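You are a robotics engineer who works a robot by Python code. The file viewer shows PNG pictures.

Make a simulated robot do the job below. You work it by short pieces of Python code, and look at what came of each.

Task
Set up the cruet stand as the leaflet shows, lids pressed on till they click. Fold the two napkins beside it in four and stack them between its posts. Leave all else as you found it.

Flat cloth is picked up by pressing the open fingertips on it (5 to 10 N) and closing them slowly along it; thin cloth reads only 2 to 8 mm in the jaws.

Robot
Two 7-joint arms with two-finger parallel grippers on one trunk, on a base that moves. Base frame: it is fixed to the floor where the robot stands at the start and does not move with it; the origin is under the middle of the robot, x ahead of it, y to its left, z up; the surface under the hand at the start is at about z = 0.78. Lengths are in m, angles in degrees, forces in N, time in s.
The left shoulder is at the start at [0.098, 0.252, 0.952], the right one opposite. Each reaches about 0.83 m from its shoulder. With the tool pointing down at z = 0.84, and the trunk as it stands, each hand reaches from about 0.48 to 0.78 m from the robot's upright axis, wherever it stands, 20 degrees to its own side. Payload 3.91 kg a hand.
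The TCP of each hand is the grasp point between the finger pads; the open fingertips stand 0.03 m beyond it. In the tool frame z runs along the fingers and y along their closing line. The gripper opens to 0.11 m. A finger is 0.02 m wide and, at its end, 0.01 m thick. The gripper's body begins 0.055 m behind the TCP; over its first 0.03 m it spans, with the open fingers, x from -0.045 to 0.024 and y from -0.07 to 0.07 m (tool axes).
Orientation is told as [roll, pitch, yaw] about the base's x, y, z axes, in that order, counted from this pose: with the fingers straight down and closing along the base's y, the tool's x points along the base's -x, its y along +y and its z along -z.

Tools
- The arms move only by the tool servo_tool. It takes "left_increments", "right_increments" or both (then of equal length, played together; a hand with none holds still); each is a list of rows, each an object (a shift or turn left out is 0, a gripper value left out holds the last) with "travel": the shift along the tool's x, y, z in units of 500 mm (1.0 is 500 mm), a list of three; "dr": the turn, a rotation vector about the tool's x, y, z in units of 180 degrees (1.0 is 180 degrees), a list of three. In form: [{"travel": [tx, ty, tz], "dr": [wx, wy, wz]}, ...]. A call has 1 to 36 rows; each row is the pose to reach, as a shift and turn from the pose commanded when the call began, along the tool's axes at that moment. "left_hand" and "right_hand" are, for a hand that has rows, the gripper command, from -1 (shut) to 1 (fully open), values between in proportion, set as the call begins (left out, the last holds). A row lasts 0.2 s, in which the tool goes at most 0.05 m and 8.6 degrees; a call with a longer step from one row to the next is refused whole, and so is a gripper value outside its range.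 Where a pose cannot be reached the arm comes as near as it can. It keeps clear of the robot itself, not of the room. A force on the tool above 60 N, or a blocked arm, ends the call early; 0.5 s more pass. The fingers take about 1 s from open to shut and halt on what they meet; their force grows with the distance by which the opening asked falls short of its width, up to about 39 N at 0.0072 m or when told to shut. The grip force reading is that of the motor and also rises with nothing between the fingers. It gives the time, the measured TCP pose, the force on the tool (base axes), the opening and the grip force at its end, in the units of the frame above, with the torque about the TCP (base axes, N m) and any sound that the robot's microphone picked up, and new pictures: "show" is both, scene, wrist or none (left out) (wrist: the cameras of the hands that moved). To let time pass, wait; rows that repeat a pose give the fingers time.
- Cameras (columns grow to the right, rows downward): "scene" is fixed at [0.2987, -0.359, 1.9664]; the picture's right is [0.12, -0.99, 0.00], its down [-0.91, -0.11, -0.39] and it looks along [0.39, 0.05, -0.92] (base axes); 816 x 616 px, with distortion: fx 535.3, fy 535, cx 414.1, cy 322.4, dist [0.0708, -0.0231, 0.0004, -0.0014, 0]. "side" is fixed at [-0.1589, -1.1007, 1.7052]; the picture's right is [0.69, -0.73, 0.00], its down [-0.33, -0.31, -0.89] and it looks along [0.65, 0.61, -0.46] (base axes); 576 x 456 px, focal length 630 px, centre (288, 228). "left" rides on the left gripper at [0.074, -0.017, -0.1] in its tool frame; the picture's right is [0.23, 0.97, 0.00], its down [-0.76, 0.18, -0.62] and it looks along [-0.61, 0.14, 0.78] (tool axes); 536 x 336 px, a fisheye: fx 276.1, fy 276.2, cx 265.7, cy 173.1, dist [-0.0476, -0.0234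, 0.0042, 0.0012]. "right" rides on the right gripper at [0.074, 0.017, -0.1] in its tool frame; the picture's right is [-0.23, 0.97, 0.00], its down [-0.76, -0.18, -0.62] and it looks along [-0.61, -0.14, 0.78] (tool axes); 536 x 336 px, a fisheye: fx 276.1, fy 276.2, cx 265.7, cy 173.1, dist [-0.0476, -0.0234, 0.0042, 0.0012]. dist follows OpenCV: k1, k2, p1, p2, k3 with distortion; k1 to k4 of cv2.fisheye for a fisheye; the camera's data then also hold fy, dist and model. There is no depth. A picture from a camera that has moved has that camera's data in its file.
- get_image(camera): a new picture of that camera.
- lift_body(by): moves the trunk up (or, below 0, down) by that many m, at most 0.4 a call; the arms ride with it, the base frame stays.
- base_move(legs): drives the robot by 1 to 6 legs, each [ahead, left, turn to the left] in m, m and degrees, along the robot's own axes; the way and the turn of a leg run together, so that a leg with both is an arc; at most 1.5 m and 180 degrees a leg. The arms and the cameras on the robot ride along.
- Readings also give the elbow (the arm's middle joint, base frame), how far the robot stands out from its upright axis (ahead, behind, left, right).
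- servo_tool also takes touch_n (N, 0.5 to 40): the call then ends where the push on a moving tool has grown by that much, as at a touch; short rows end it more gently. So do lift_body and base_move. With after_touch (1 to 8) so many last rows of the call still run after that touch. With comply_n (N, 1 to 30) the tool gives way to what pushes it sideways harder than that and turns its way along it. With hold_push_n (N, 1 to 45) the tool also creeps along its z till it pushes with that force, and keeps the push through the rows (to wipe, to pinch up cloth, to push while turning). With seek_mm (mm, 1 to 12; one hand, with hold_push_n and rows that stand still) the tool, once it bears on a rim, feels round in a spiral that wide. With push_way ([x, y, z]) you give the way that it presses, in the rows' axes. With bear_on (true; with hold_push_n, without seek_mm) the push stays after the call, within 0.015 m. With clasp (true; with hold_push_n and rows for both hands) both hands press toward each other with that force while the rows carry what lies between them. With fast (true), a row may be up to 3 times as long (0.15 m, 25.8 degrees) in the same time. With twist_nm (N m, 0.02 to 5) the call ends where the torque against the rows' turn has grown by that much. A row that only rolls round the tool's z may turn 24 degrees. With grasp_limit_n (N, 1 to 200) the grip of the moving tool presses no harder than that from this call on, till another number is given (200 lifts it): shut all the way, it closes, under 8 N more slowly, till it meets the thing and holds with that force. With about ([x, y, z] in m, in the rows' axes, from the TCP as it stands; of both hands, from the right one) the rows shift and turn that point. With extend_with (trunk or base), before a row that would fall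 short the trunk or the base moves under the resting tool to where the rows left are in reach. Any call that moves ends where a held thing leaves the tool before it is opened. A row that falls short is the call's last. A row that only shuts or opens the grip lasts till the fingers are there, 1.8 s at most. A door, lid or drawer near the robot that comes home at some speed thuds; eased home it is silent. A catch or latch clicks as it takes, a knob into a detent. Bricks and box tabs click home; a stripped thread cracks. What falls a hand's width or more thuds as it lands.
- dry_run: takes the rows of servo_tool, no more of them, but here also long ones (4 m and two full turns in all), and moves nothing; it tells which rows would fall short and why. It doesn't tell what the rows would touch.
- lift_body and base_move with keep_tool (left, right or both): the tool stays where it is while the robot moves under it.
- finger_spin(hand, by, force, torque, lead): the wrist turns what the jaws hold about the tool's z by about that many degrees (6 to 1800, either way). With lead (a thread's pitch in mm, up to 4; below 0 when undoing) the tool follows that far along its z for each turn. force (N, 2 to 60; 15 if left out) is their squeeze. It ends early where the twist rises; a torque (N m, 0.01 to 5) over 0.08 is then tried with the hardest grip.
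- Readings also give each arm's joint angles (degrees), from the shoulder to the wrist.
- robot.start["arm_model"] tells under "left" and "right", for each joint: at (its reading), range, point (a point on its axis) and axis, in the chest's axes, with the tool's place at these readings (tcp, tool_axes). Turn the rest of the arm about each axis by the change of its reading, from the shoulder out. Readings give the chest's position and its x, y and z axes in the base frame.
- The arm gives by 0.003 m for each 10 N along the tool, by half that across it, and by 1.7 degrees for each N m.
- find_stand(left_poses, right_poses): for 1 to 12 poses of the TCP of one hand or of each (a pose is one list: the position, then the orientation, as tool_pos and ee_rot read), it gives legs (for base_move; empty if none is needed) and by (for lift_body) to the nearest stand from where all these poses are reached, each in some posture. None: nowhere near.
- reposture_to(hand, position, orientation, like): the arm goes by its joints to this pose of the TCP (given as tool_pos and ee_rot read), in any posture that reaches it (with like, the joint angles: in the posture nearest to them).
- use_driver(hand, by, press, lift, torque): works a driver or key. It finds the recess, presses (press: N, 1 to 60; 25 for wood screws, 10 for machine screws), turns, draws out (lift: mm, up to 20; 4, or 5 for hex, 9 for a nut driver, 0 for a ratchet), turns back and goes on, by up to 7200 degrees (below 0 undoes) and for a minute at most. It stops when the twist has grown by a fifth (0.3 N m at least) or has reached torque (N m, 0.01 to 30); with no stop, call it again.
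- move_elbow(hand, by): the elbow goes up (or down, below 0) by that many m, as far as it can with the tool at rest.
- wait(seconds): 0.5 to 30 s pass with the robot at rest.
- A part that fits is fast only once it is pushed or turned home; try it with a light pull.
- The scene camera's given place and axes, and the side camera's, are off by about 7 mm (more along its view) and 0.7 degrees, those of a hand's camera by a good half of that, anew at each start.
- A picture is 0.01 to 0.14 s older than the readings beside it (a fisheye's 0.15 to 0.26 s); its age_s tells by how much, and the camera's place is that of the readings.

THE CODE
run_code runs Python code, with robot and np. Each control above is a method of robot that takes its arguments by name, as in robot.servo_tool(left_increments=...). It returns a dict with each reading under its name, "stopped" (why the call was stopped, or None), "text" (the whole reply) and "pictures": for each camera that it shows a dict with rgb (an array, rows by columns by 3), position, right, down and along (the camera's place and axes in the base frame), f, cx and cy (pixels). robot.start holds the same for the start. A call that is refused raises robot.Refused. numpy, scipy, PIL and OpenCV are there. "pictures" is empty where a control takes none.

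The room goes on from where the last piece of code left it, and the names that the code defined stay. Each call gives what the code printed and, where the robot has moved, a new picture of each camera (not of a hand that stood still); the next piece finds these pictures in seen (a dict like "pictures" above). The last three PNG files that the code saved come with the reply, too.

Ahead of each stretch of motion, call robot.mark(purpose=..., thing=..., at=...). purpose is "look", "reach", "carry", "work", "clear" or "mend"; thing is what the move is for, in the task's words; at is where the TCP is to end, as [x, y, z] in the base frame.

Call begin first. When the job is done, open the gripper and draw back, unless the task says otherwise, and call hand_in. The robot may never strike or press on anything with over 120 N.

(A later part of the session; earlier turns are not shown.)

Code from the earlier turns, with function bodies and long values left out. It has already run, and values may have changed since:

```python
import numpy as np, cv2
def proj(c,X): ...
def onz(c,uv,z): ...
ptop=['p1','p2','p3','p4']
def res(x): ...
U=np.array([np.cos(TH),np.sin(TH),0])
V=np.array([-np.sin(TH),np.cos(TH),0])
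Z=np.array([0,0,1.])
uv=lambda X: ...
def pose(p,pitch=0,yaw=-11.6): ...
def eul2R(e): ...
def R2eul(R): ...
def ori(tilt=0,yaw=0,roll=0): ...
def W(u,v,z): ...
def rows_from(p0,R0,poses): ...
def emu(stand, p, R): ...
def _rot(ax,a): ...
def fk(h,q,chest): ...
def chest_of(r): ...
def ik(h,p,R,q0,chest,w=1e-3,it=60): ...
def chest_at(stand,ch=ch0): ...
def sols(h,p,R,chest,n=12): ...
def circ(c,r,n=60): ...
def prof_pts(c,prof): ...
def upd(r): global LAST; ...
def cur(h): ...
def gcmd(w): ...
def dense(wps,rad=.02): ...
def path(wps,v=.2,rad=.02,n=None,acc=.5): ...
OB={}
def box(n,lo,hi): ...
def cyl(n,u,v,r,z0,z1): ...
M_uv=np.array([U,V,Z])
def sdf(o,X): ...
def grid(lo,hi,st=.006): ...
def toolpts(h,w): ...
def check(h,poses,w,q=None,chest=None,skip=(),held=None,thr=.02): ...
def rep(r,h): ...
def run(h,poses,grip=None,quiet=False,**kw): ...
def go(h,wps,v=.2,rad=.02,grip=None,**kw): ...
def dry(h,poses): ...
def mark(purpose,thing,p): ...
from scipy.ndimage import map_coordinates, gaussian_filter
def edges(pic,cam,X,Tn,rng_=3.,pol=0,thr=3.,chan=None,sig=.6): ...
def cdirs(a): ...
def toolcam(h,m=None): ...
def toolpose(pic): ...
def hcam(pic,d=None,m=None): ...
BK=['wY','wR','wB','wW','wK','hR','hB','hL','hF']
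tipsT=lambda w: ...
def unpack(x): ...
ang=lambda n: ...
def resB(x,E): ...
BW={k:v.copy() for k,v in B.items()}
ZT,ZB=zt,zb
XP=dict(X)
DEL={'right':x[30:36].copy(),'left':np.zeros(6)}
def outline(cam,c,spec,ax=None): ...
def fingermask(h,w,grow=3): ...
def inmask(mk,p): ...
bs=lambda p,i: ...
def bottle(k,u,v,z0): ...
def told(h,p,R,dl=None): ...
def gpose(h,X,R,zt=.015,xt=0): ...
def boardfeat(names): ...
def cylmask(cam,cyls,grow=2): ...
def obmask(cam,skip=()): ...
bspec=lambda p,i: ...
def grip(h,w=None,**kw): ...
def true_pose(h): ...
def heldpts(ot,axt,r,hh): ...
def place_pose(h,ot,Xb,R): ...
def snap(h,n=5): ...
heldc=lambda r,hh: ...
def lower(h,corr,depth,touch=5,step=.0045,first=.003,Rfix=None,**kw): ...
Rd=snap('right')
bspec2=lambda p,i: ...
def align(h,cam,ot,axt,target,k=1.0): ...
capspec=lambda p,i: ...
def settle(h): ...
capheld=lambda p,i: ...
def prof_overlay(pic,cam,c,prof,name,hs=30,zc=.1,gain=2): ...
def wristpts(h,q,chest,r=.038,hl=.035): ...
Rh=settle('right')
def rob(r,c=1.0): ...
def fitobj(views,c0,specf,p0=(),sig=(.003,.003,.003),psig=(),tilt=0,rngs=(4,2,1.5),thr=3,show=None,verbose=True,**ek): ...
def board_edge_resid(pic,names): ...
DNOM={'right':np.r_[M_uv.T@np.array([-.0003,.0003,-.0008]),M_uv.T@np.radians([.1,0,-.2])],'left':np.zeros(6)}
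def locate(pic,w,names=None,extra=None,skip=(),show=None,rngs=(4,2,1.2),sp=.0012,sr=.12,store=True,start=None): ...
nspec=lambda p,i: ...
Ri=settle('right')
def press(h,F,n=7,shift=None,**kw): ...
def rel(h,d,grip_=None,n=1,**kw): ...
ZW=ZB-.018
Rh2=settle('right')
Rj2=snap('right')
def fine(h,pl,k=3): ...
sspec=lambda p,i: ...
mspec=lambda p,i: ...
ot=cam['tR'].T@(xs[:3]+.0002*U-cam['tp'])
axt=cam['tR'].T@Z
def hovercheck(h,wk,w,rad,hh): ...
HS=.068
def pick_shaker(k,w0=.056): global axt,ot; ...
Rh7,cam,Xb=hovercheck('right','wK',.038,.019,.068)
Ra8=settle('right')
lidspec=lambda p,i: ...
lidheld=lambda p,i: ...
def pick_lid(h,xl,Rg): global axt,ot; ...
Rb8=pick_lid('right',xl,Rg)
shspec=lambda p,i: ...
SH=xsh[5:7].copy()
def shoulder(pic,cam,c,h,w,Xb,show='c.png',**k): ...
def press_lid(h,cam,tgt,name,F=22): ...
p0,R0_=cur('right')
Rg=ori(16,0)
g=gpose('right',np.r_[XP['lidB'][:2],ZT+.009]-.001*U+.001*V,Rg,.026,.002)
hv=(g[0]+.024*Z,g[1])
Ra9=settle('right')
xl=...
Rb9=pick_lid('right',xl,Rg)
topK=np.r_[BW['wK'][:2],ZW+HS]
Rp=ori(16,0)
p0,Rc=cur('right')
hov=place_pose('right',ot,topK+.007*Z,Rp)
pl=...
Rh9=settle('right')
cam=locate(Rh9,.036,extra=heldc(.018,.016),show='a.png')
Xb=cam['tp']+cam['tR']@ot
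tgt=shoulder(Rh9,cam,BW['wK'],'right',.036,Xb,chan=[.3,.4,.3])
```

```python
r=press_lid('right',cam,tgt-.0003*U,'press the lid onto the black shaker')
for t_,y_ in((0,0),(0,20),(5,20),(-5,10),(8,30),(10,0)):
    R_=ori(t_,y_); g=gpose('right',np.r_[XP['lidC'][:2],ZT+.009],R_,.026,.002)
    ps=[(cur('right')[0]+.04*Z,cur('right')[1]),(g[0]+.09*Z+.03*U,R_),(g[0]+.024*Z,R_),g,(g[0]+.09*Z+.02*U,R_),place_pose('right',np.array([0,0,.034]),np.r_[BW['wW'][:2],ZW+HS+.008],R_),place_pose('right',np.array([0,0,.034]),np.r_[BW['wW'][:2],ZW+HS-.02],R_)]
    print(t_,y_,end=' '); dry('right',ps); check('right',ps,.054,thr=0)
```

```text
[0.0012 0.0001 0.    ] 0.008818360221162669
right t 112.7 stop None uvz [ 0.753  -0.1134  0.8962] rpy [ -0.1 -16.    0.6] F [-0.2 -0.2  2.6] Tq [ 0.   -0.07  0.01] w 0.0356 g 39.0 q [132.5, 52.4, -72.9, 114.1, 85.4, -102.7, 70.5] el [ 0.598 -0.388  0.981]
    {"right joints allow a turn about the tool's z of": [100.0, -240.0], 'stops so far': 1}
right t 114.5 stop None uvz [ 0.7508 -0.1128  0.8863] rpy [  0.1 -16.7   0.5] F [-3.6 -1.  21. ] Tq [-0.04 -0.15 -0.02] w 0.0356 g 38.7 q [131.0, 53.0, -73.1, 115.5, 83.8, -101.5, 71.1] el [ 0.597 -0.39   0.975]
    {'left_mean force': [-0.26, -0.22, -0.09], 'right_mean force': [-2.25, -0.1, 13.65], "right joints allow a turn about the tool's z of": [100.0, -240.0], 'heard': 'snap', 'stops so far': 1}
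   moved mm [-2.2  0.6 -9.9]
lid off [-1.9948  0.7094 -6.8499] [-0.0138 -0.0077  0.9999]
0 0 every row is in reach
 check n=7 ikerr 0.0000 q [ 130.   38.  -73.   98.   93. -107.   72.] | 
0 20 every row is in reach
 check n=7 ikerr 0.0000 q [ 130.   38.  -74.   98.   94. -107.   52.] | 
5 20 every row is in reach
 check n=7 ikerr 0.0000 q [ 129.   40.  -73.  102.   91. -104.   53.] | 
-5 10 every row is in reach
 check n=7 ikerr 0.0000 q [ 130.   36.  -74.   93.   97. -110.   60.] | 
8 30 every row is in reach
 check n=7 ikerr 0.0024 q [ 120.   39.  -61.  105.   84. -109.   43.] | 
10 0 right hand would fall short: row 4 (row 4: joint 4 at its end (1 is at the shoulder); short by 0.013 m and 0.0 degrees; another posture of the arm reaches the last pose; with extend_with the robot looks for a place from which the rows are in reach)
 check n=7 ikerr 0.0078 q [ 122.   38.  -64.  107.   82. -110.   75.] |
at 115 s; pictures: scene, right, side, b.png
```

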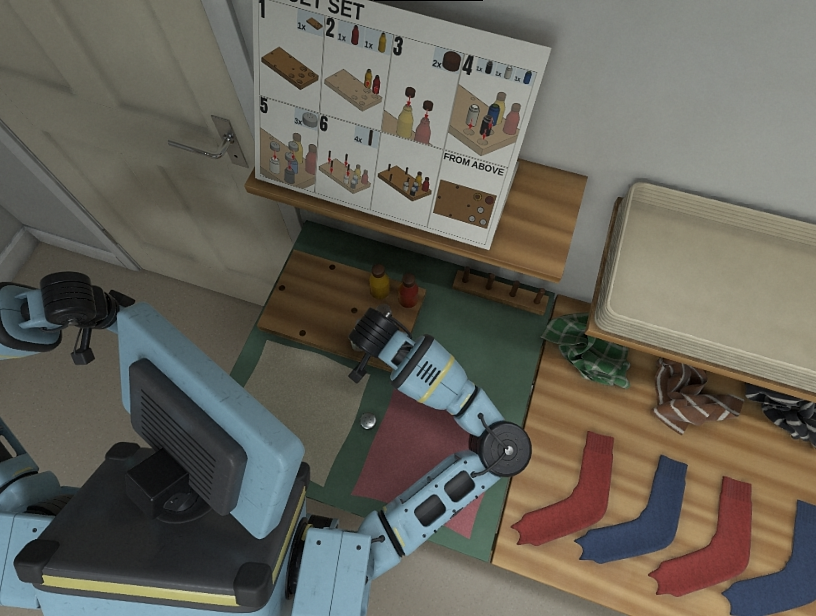

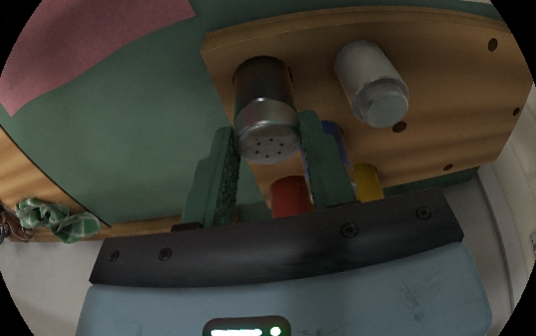

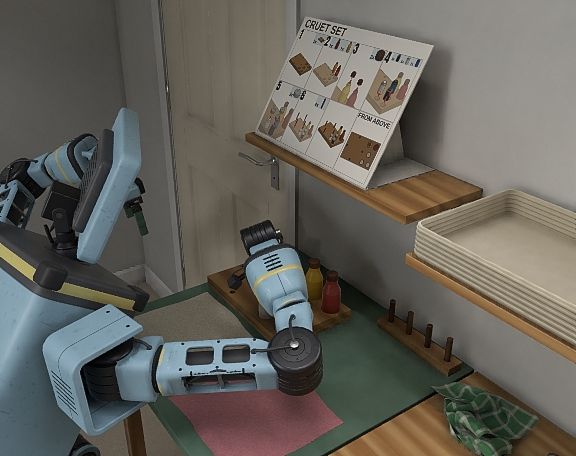

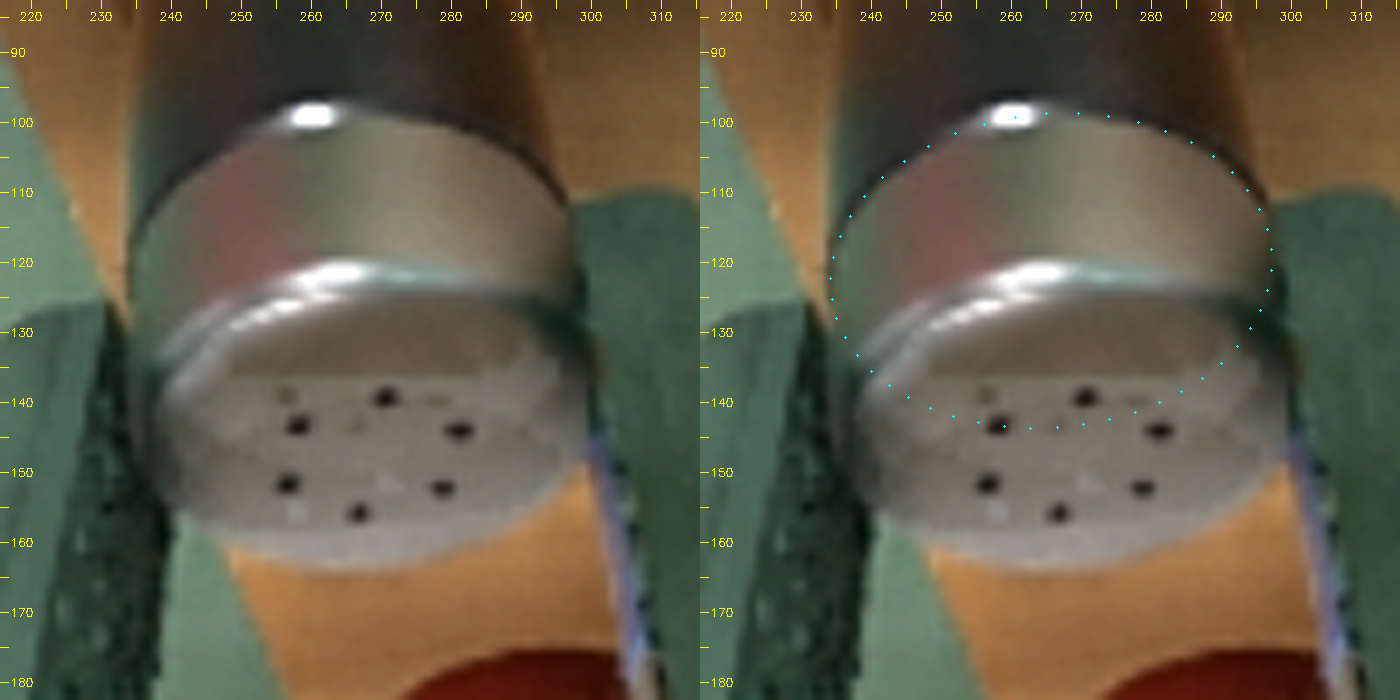

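```python
mark('clear','lid on the black shaker',cur('right')[0])
r=rel('right',.0105*Z+.0007*U,n=2); r=grip('right',.052)
cyl('K',*uv(BW['wK'])[:2],.019,ZW,ZW+.076)
p0,R0_=cur('right'); DEL['right']=Rh9['dl'].copy()
Rg=ori(0,5); g=gpose('right',np.r_[XP['lidC'][:2],ZT+.009],Rg,.026,.0); hv=(g[0]+.026*Z,g[1])
pl=path([(p0,R0_),(p0-.035*U+.02*Z,R0_),(W(.64,-.12,.885),ori(3,4)),(hv[0]+.015*Z,hv[1]),hv],v=.16,rad=.03,acc=.35); check('right',fine('right',pl),.052,thr=.02); dry('right',pl)
mark('reach','lid for the white shaker',g[0]); r=run('right',pl)
Ra10=settle('right'); cam=locate(Ra10,.052,names=BK+['back','right','left','front'],show='a.png')
xl=fitobj([(Ra10,cam,fingermask('right',.052,1))],np.r_[XP['lidC'][:2],ZT],lidspec,p0=[.0179,.0159,.0006],psig=[.0005,.0002,.0002],sig=(.003,.003,.0001),show='b.png',thr=1.2,rngs=(5,3,1.5))
```

```text
right t 115.3 stop None uvz [ 0.753  -0.1126  0.8872] rpy [ -0.  -15.6   0.6] F [-3.8  0.1  1.3] Tq [0.01 0.07 0.  ] w 0.0356 g 39.0 q [131.2, 52.5, -72.9, 114.4, 84.7, -102.2, 70.5] el [ 0.598 -0.387  0.976]
    {"right joints allow a turn about the tool's z of": [100.0, -240.0], 'stops so far': 1}
right t 116.0 stop None uvz [ 0.754  -0.1133  0.8867] rpy [ -0.1 -16.    0.4] F [-0.6  0.1 -0.1] Tq [-0.01 -0.09  0.  ] w 0.0515 g 0.0 q [131.1, 52.6, -72.9, 114.6, 84.2, -102.1, 70.8] el [ 0.598 -0.389  0.976]
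    {'left_mean force': [-0.34, -0.26, -0.04], 'right_mean force': [-1.53, 0.37, 0.37], "right joints allow a turn about the tool's z of": [100.0, -240.0], 'stops so far': 1}
 check n=24 ikerr 0.0001 q [ 127.   60.  -72.  137.  102. -102.   85.] | fing-K 0.006@0, fing-W 0.015@0, fing-lidC 0.017@23
every row is in reach
right t 118.1 stop None uvz [ 0.6    -0.1216  0.8411] rpy [-0.5  0.1  5.1] F [-0.5 -0.  -0.3] Tq [-0.01 -0.07  0.  ] w 0.0515 g 0.0 q [129.0, 59.9, -74.7, 137.3, 102.4, -101.0, 84.9] el [ 0.571 -0.421  0.969]
    {"right joints allow a turn about the tool's z of": [90.0, -260.0], 'stops so far': 1}
 locate d mm [0.13 0.57 0.46] deg [ 0.17 -0.03 -0.22] sd [1.04 1.08 0.8 ] {'left': (3, 0.17), 'front': (3, 0.15)}
  fit uvz [ 0.5978 -0.1201  0.7792] tilt [-0.  0.] p [0.0174 0.0159 0.0006] n 23 med 0.38 sd mm [0.24 0.13 0.1 ]
at 119 s; pictures: scene, right, side, a.png, b.png
```

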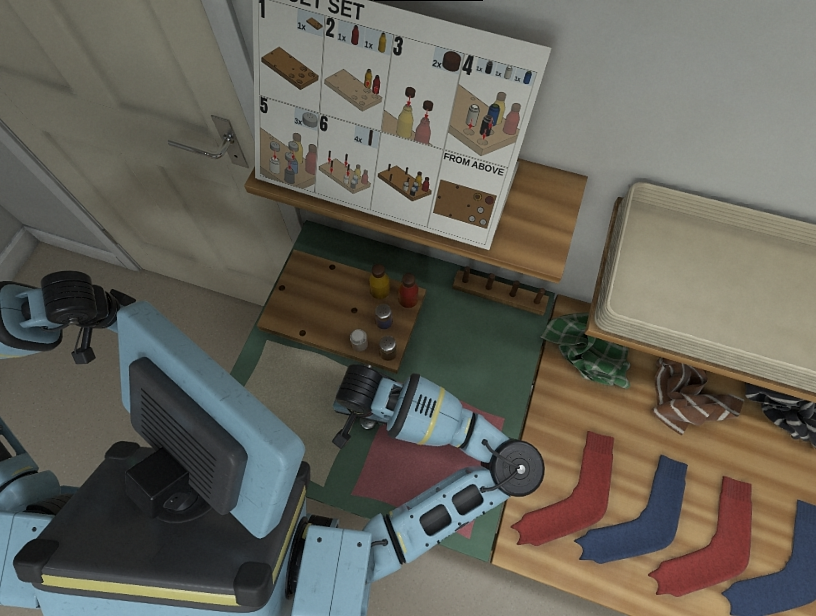

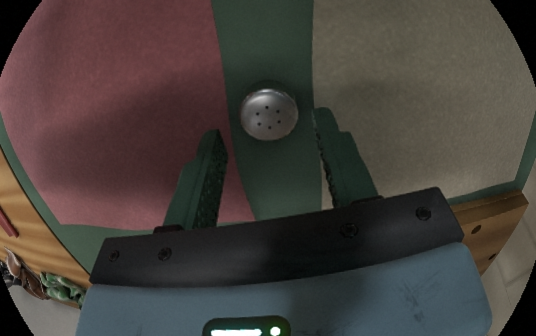

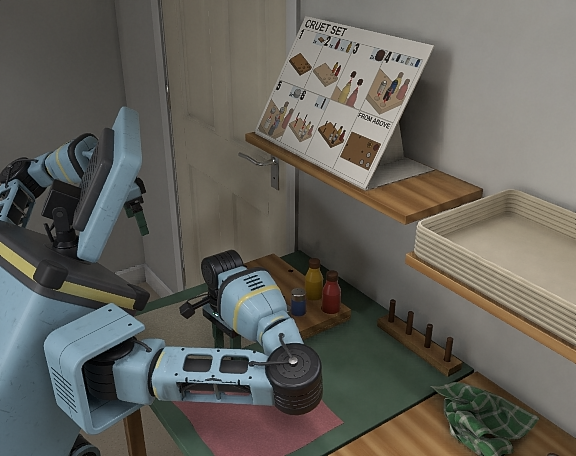

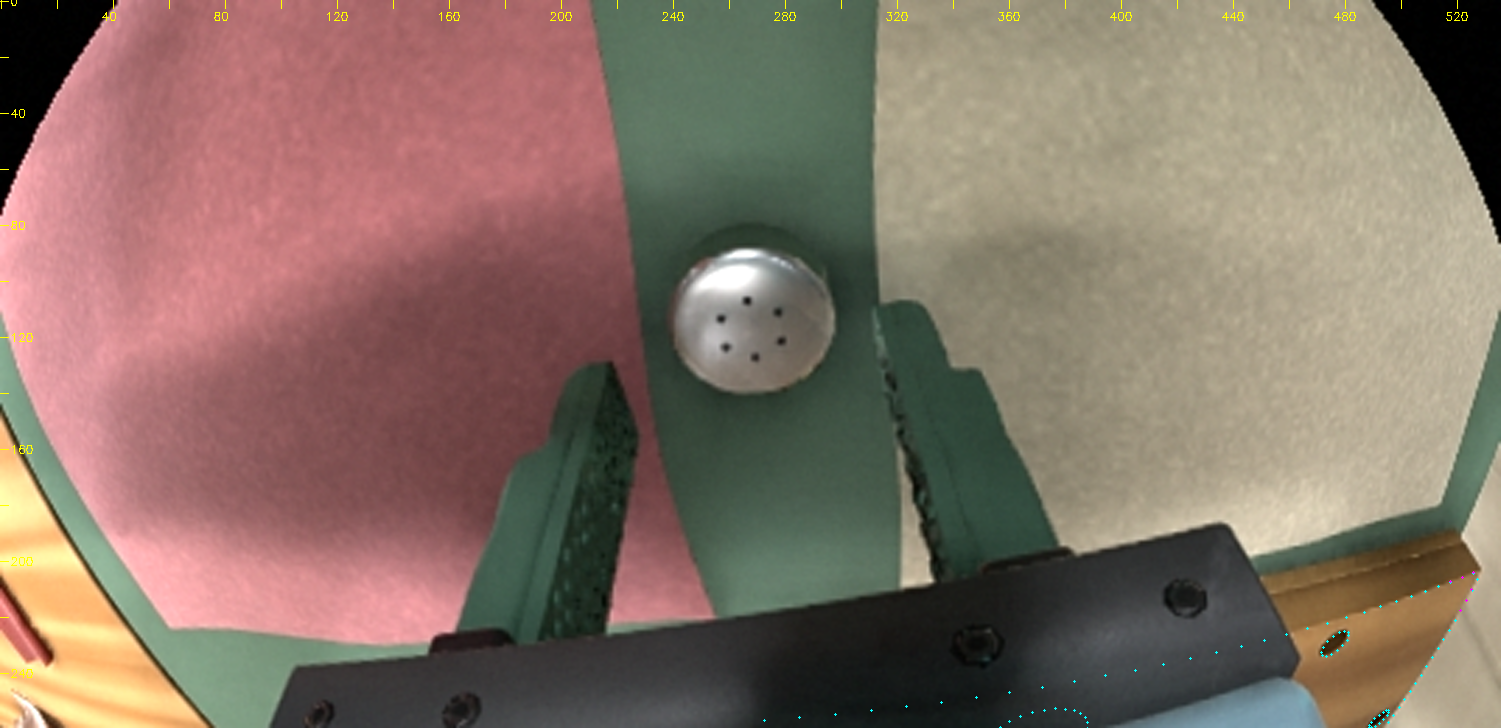

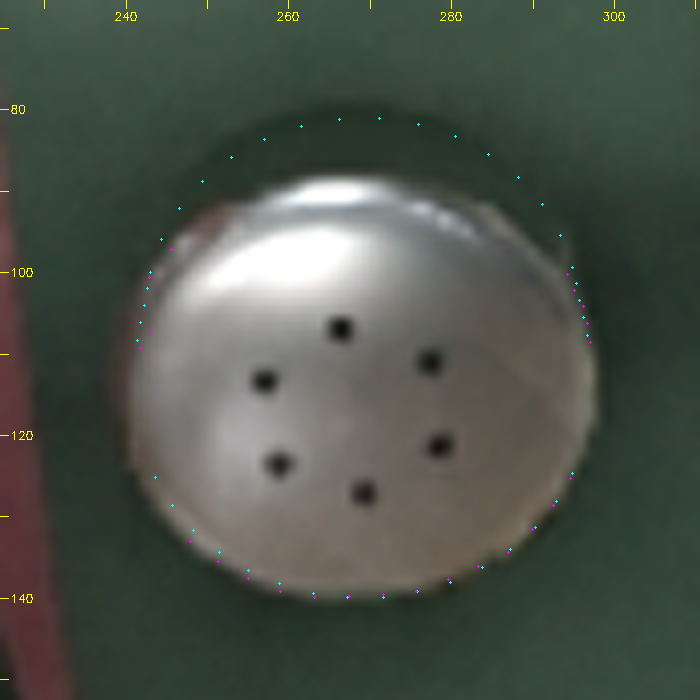

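```python
from scipy.ndimage import maximum_filter, center_of_mass
def lidholes(pic,cam,c,z=.016):
    p=proj(cam,np.r_[c[:2],c[2]+z])[0]; g=pic['rgb'].astype(float).mean(2); d=gaussian_filter(g,3)-gaussian_filter(g,.9)
    yy,xx=np.mgrid[:336,:536]; dd=np.where(np.hypot(xx-p[0],yy-p[1])<17,d,0); mx=(dd==maximum_filter(dd,5))&(dd>3)
    pts=sorted(zip(dd[mx],xx[mx],yy[mx]),reverse=True)[:6]; out=[]
    for _,x_,y_ in pts:
        w_=np.maximum(d[y_-2:y_+3,x_-2:x_+3],0); cy,cx=center_of_mass(w_); out.append([x_-2+cx,y_-2+cy])
    X=onz(cam,np.array(out),c[2]+z); m_=X.mean(0); print('   holes',len(out),'centre',uv(m_),'radii mm',(np.linalg.norm(X-m_,axis=1)*1e3).round(2)); return np.r_[m_[:2],c[2]]
lidholes(Ra9,Ra9['cam'],W(.831,-.3674,ZT)); lidholes(Ra8,Ra8['cam'],W(.9173,-.3246,ZT)); lidholes(Rb9,Rb9['cam'],W(.8304,-.3674,ZT)); lidholes(Rb8,Rb8['cam'],W(.9167,-.3246,ZT))
xl=lidholes(Ra10,Ra10['cam'],xl[:3])
```

```text
holes 6 centre [ 0.833  -0.3678  0.7952] radii mm [6.86 7.04 7.14 7.06 6.85 6.96]
   holes 6 centre [ 0.9193 -0.3249  0.7952] radii mm [6.96 7.08 7.02 6.9  6.93 7.  ]
   holes 6 centre [ 0.8327 -0.3679  0.7952] radii mm [6.83 6.95 7.01 6.99 6.95 7.02]
   holes 6 centre [ 0.919  -0.3248  0.7952] radii mm [6.87 7.   6.86 6.92 6.76 6.91]
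   holes 6 centre [ 0.5983 -0.1208  0.7952] radii mm [7.01 7.08 7.1  6.96 7.13 7.1 ]
at 119 s; pictures: none, as the robot has not moved
```

```python
xl=lidholes(Ra10,Ra10['cam'],xl,.018)
g=gpose('right',xl+.009*Z,Rg,.026,0)
r=run('right',path([cur('right'),g],v=.08,acc=.3)); r=grip('right'); assert .033<r['right_width']<.038
Rb10=snap('right'); cam=hcam(Rb10,DEL['right']); Rb10['cam']=cam
x2=lidholes(Rb10,cam,xl,.018); ot=cam['tR'].T@(x2-cam['tp']); axt=cam['tR'].T@Z; print(ot,axt)
topW=np.r_[BW['wW'][:2],ZW+HS]; DEL['right']=Rh9['dl'].copy(); Rp=ori(0,5)
p0,Rc=cur('right'); hov=place_pose('right',ot,topW+.007*Z,Rp)
pl=path([(p0,Rc),(p0+.05*Z+.005*U,Rc),place_pose('right',ot,W(.70,-.06,topW[2]+.016),Rp),place_pose('right',ot,W(.745,-.045,topW[2]+.014),Rp),hov],v=.17,rad=.03,acc=.35)
check('right',fine('right',pl),.036,skip=('lidC',),held=heldpts(ot,axt,.018,.016)); dry('right',pl)
mark('carry','lid for the white shaker',hov[0]-.007*Z); r=run('right',pl); del OB['lidC']
Rh10=settle('right'); cam=locate(Rh10,.036,extra=heldc(.018,.016),show='a.png')
Xb=cam['tp']+cam['tR']@ot; print('lid off',(uv(Xb)-uv(topW))*1e3,M_uv@cam['tR']@axt)
tgt=shoulder(Rh10,cam,BW['wW'],'right',.036,Xb,chan=[.3,.4,.3])
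```

```text
holes 6 centre [ 0.5973 -0.1207  0.7972] radii mm [6.92 6.99 7.01 6.86 7.04 7.  ]
right t 119.6 stop None uvz [ 0.5972 -0.1208  0.814 ] rpy [0.  0.3 5.1] F [-0.2 -0.1 -0.2] Tq [ 0.03 -0.03  0.  ] w 0.0515 g 0.0 q [127.5, 60.9, -78.5, 138.9, 98.4, -97.4, 84.7] el [ 0.567 -0.425  0.96 ]
    {"right joints allow a turn about the tool's z of": [80.0, -250.0], 'stops so far': 1}
right t 120.6 stop None uvz [ 0.5968 -0.121   0.8138] rpy [ 0.1 -0.1  5.1] F [-0.5  0.1  0.2] Tq [-0.02 -0.07  0.  ] w 0.0356 g 39.1 q [127.4, 61.1, -78.4, 139.2, 98.1, -97.3, 84.9] el [ 0.567 -0.426  0.96 ]
    {'left_mean force': [-0.2, -0.09, 0.12], 'right_mean force': [-0.33, -0.01, -0.08], "right joints allow a turn about the tool's z of": [80.0, -250.0], 'stops so far': 1}
   holes 6 centre [ 0.5972 -0.1202  0.7972] radii mm [7.02 6.82 6.8  6.88 6.92 7.02]
[ 0.0001 -0.0002  0.035 ] [-0.0018  0.0053 -1.    ]
 check n=30 ikerr 0.0001 q [ 136.   38.  -78.   96.   98. -106.   66.] | held-table 0.001@0, fing-table 0.006@0, held-W 0.007@29, fing-W 0.012@29
every row is in reach
right t 123.1 stop None uvz [ 0.7574 -0.0422  0.9012] rpy [-0.3  0.   5.5] F [-0.5  0.2 -0.4] Tq [-0.04 -0.06  0.  ] w 0.0356 g 39.0 q [141.1, 38.0, -84.9, 96.1, 101.7, -102.0, 65.5] el [ 0.632 -0.315  1.022]
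    {"right joints allow a turn about the tool's z of": [110.0, -230.0], 'stops so far': 1}
 locate d mm [0.26 1.74 0.68] deg [ 0.19 -0.   -0.19] sd [0.33 0.3  0.27] {'hL': (14, 0.1), 'hF': (14, 0.21), 'right': (9, 0.18), 'left': (18, 0.11)}
lid off [0.1996 1.3758 7.387 ] [0.0012 0.0065 1.    ]
  fit uvz [ 0.7577 -0.0424  0.7911] tilt [ 0. -0.] p [0.018] n 23 med 0.12 sd mm [0.17 0.1  0.1 ]
   shaker vs well mm [ 0.0917 -0.0239]  lid vs shaker [0.1079 1.3997]
at 124 s; pictures: scene, right, side, a.png, c.png
```

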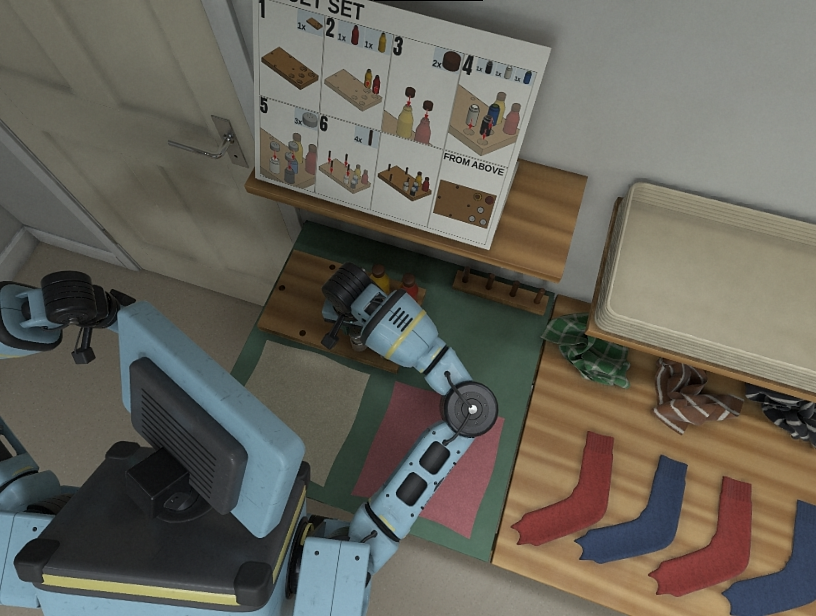

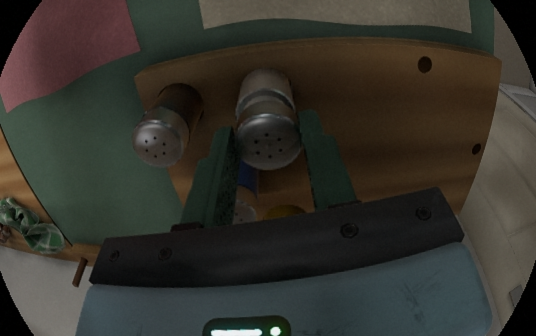

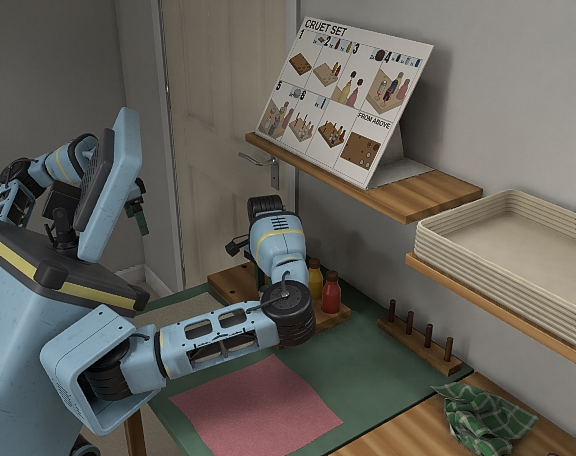

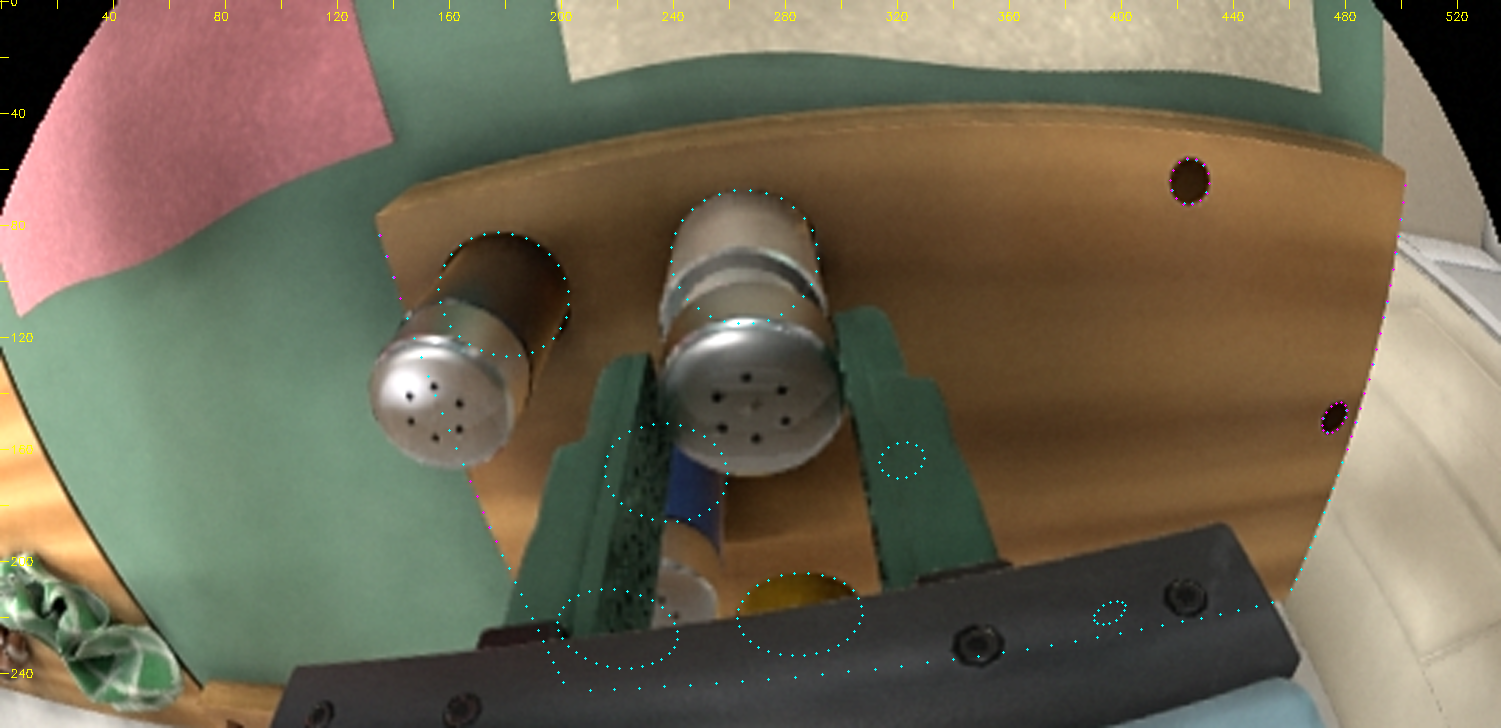

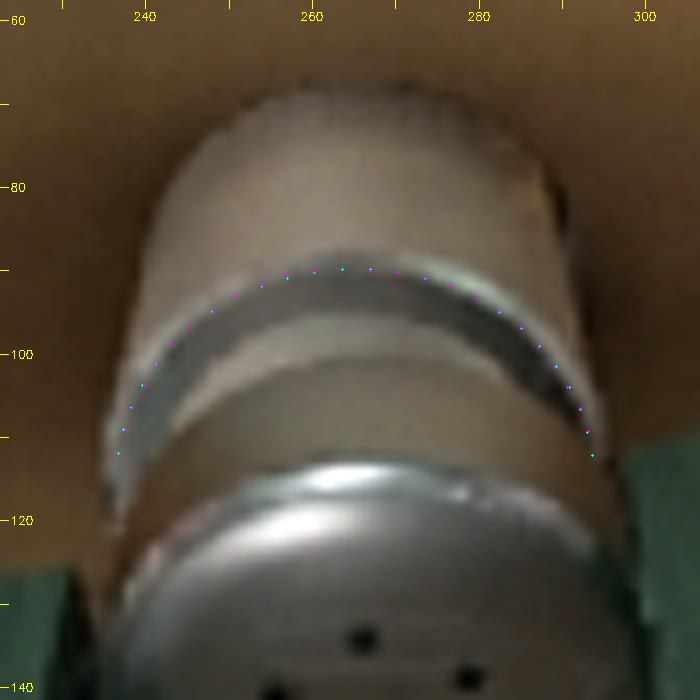

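```python
r=press_lid('right',cam,tgt+.0002*U,'press the lid onto the white shaker')
```

```text
[ 0.0001 -0.0015  0.    ] 0.007386284038694457
right t 124.3 stop None uvz [ 0.7579 -0.0436  0.8951] rpy [-0.3  0.   5.5] F [-0.6 -0.2  0.7] Tq [ 0.02 -0.02  0.  ] w 0.0356 g 38.4 q [140.5, 38.4, -85.1, 96.5, 101.2, -101.6, 65.4] el [ 0.633 -0.316  1.019]
    {"right joints allow a turn about the tool's z of": [110.0, -230.0], 'stops so far': 1}
right t 126.1 stop None uvz [ 0.7565 -0.0434  0.8866] rpy [-0.1 -0.4  5.6] F [-1.7 -2.2 21.6] Tq [-0.09 -0.03  0.03] w 0.0356 g 39.2 q [139.3, 38.8, -85.0, 97.5, 100.1, -100.6, 65.7] el [ 0.632 -0.318  1.013]
    {'left_mean force': [-0.28, -0.39, -0.22], 'right_mean force': [-1.3, -0.96, 13.95], "right joints allow a turn about the tool's z of": [110.0, -230.0], 'heard': 'snap', 'stops so far': 1}
   moved mm [-1.5  0.2 -8.5]
lid off [-0.7697  0.602  -7.0566] [-0.0053  0.0031  1.    ]
at 126 s; pictures: scene, right, side, b.png
```

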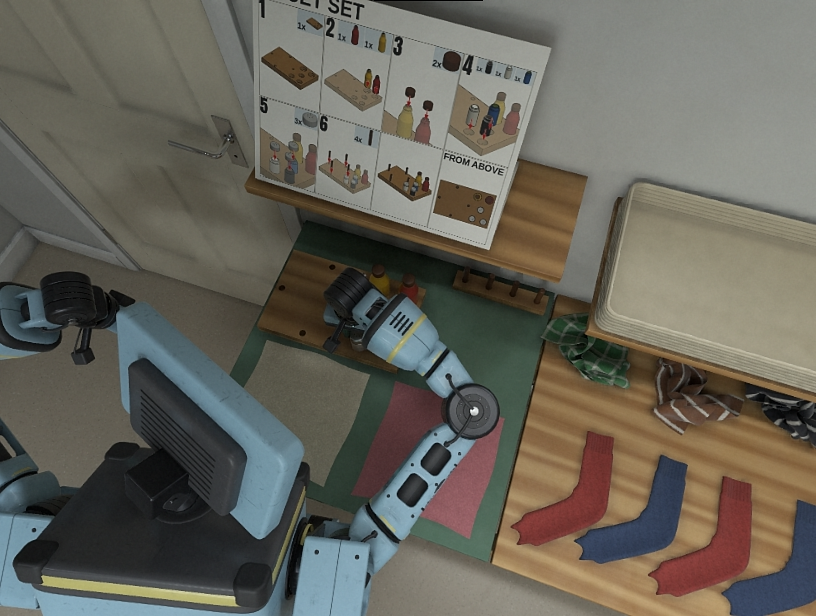

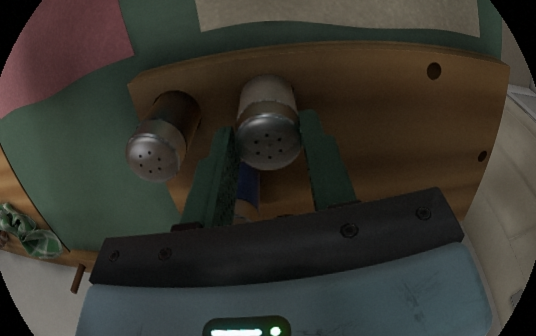

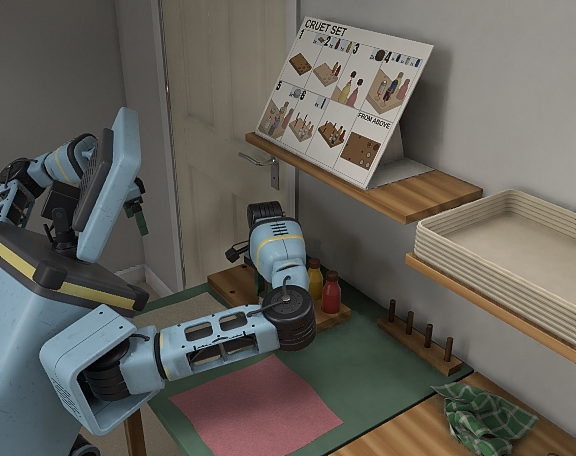

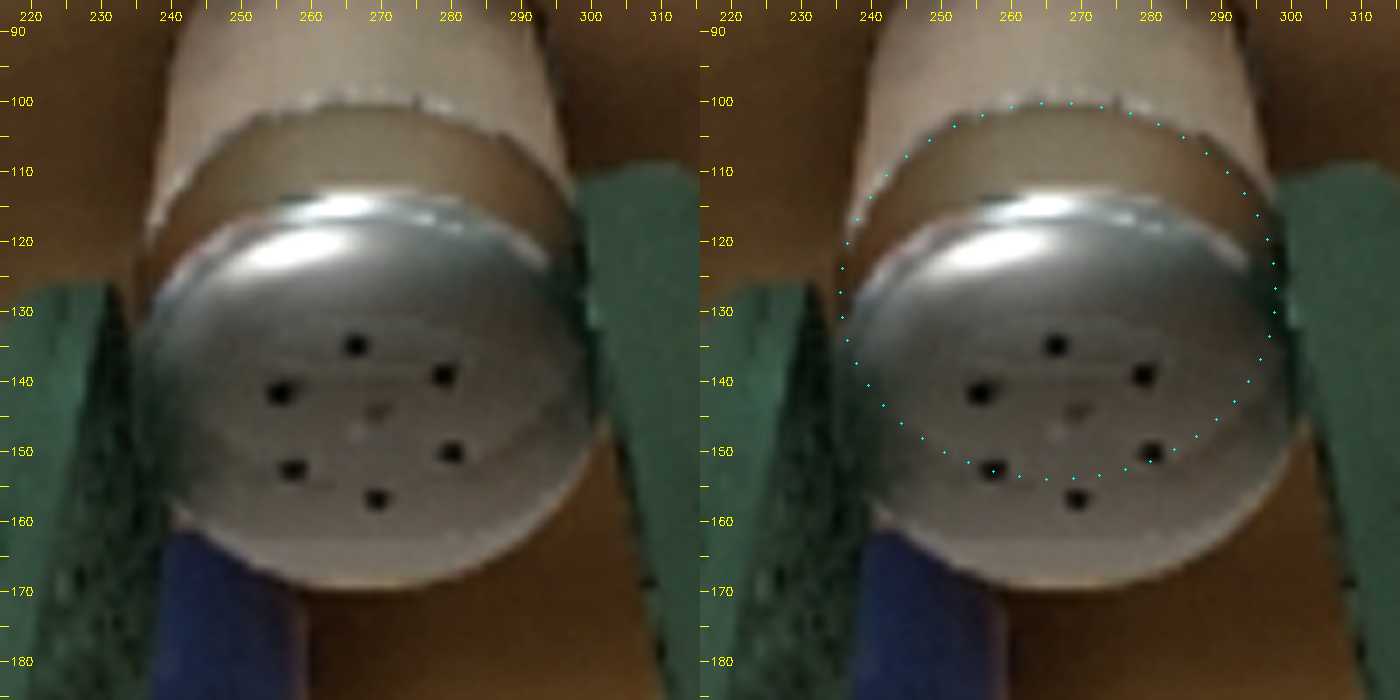

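```python
mark('clear','lid on the white shaker',cur('right')[0])
r=rel('right',.0095*Z,n=2); r=grip('right',.050)
cyl('W',*uv(BW['wW'])[:2],.019,ZW,ZW+.078); cyl('K',*uv(BW['wK'])[:2],.019,ZW,ZW+.078); cyl('B',*uv(BW['wB'])[:2],.019,ZW,ZW+.078)
pspec=lambda p,i:[('side',p[0],-.05,-.004,12,(1,-1)),('arc',p[0]-.0003,0,125,235,7)]
for k in ptop:
    vw=[(p_,p_['cam'],fingermask('right',p_['w'],2)) for p_ in(Rh,Rh2,Ri,Rj2,Rd)]
    xp=fitobj(vw,XP[k],pspec,p0=[.0065],psig=[.001],rngs=(2,1.2,1),thr=2,chan=[.3,.4,.3]); XP[k]=xp[:3].copy()
p0,R0_=cur('right'); DEL['right']=DNOM['right'].copy(); DEL['right'][:3]=M_uv.T@np.array([-.001,0,-.0017])
Rg=ori(24,0); g=gpose('right',XP['p1']-.019*Z,Rg,.015)
pl=path([(p0,R0_),(p0+.04*Z,R0_),(W(.78,-.15,.93),ori(10,3)),(W(.86,-.225,.92),ori(20,0)),(g[0]-.035*U+.04*Z,g[1]),g],v=.2,rad=.03,acc=.35); check('right',fine('right',pl),.05,skip=('p1',),thr=.025); dry('right',pl)
```

```text
right t 126.7 stop None uvz [ 0.7568 -0.0433  0.8868] rpy [-0.2 -0.1  5.6] F [-0.2 -0.5  4.4] Tq [ 0.09 -0.05  0.01] w 0.0356 g 38.6 q [139.4, 38.8, -84.9, 97.4, 100.3, -100.9, 65.8] el [ 0.633 -0.318  1.014]
    {"right joints allow a turn about the tool's z of": [110.0, -230.0], 'stops so far': 1}
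right t 127.7 stop None uvz [ 0.7568 -0.0435  0.8869] rpy [-0.2  0.   5.6] F [-0.1 -0.3  0.3] Tq [ 0.05 -0.02  0.  ] w 0.0498 g 0.0 q [139.3, 38.7, -84.9, 97.4, 100.3, -101.0, 65.8] el [ 0.633 -0.318  1.014]
    {'left_mean force': [-0.44, -0.2, -0.27], 'right_mean force': [0.01, -0.17, 0.08], "right joints allow a turn about the tool's z of": [110.0, -230.0], 'stops so far': 1}
  fit uvz [ 0.9981 -0.2266  0.858 ] tilt [ 0. -0.] p [0.0067] n 131 med 0.14 sd mm [0.28 0.32 0.26]
  fit uvz [ 0.9981 -0.2867  0.8579] tilt [ 0. -0.] p [0.0068] n 139 med 0.12 sd mm [0.31 0.47 0.3 ]
  fit uvz [ 0.9978 -0.3464  0.8579] tilt [ 0. -0.] p [0.0068] n 146 med 0.11 sd mm [0.35 0.69 0.35]
  fit uvz [ 0.9975 -0.4059  0.8581] tilt [ 0. -0.] p [0.0067] n 146 med 0.1 sd mm [0.39 1.   0.43]
 check n=39 ikerr 0.0001 q [134.  42. -86.  57.  79. -77.  26.] | fing-W 0.004@3, fing-p2 0.012@38, fing-K 0.013@3, fing-rack 0.024@38
every row is in reach
at 128 s; pictures: scene, right, side
```

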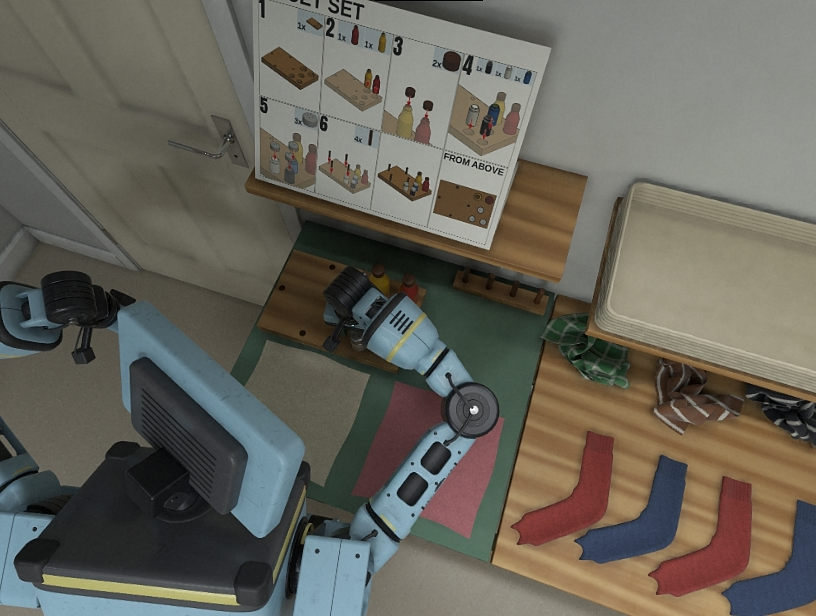

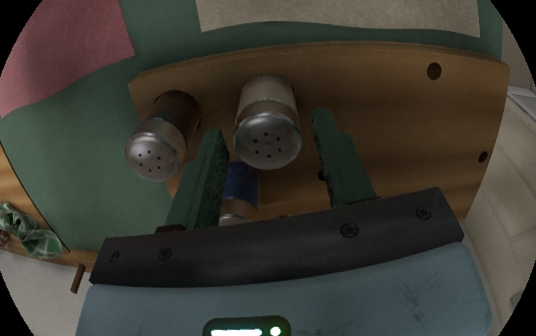

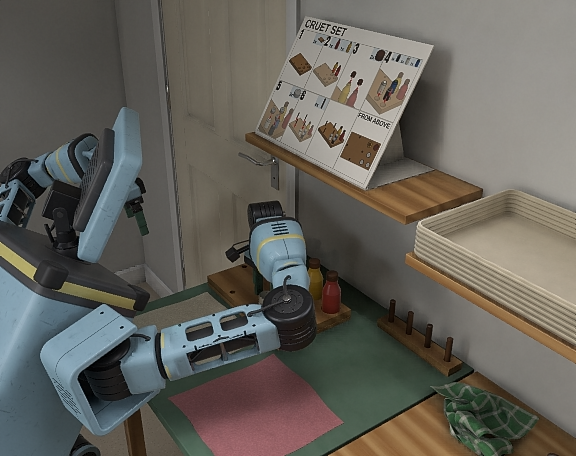

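```python
pl=path([(p0,R0_),(p0+.05*Z,R0_),(W(.775,-.15,.935),ori(10,3)),(W(.86,-.225,.92),ori(20,0)),(g[0]-.035*U+.04*Z,g[1]),g],v=.2,rad=.025,acc=.35); check('right',fine('right',pl),.05,skip=('p1',),thr=.025)
mark('reach','first post',g[0]); r=run('right',pl)
PR=.0069
pspec2=lambda p,i:[('side',p[0],-.052,-.004,16,(1,-1)),('arc',p[0]-.0003,0,120,240,9)]
def see_post(k,w):
    pic=settle('right'); cam=locate(pic,w,show='a.png')
    xp=fitobj([(pic,cam,fingermask('right',w,1))],XP[k],pspec2,p0=[PR],psig=[.0003],sig=(.002,.002,.0005),tilt=.01,rngs=(4,2,1.2),thr=2,chan=[.3,.4,.3],show='b.png')
    it=cam['tR'].T@(xp[:3]-.019*Z-cam['tp']); print('in tool',it); return pic,cam,xp,it
Ra11,cam,xp,it=see_post('p1',.05)
```

```text
check n=42 ikerr 0.0001 q [133.  42. -86.  57.  79. -77.  26.] | fing-W 0.005@3, fing-p2 0.012@41, fing-K 0.014@3, fing-rack 0.024@41
right t 130.9 stop None uvz [ 0.9937 -0.2275  0.8517] rpy [  0.1 -23.9  -0.1] F [-0.5 -0.  -0.2] Tq [-0.   -0.08  0.  ] w 0.0498 g 0.1 q [132.8, 41.8, -85.0, 56.3, 78.0, -77.1, 26.4] el [ 0.63  -0.334  0.98 ]
    {"right joints allow a turn about the tool's z of": [150.0, -200.0], 'stops so far': 1}
 locate d mm [-1.61  0.3  -1.54] deg [ 0.09  0.   -0.18] sd [0.69 1.18 1.06] {'back': (3, 0.14)}
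  fit uvz [ 0.9984 -0.2259  0.8579] tilt [ 0.1 -0.2] p [0.0068] n 40 med 0.19 sd mm [0.89 0.32 0.44]
in tool [-0.0012  0.0009  0.0131]
at 131 s; pictures: scene, right, side, a.png, b.png
```

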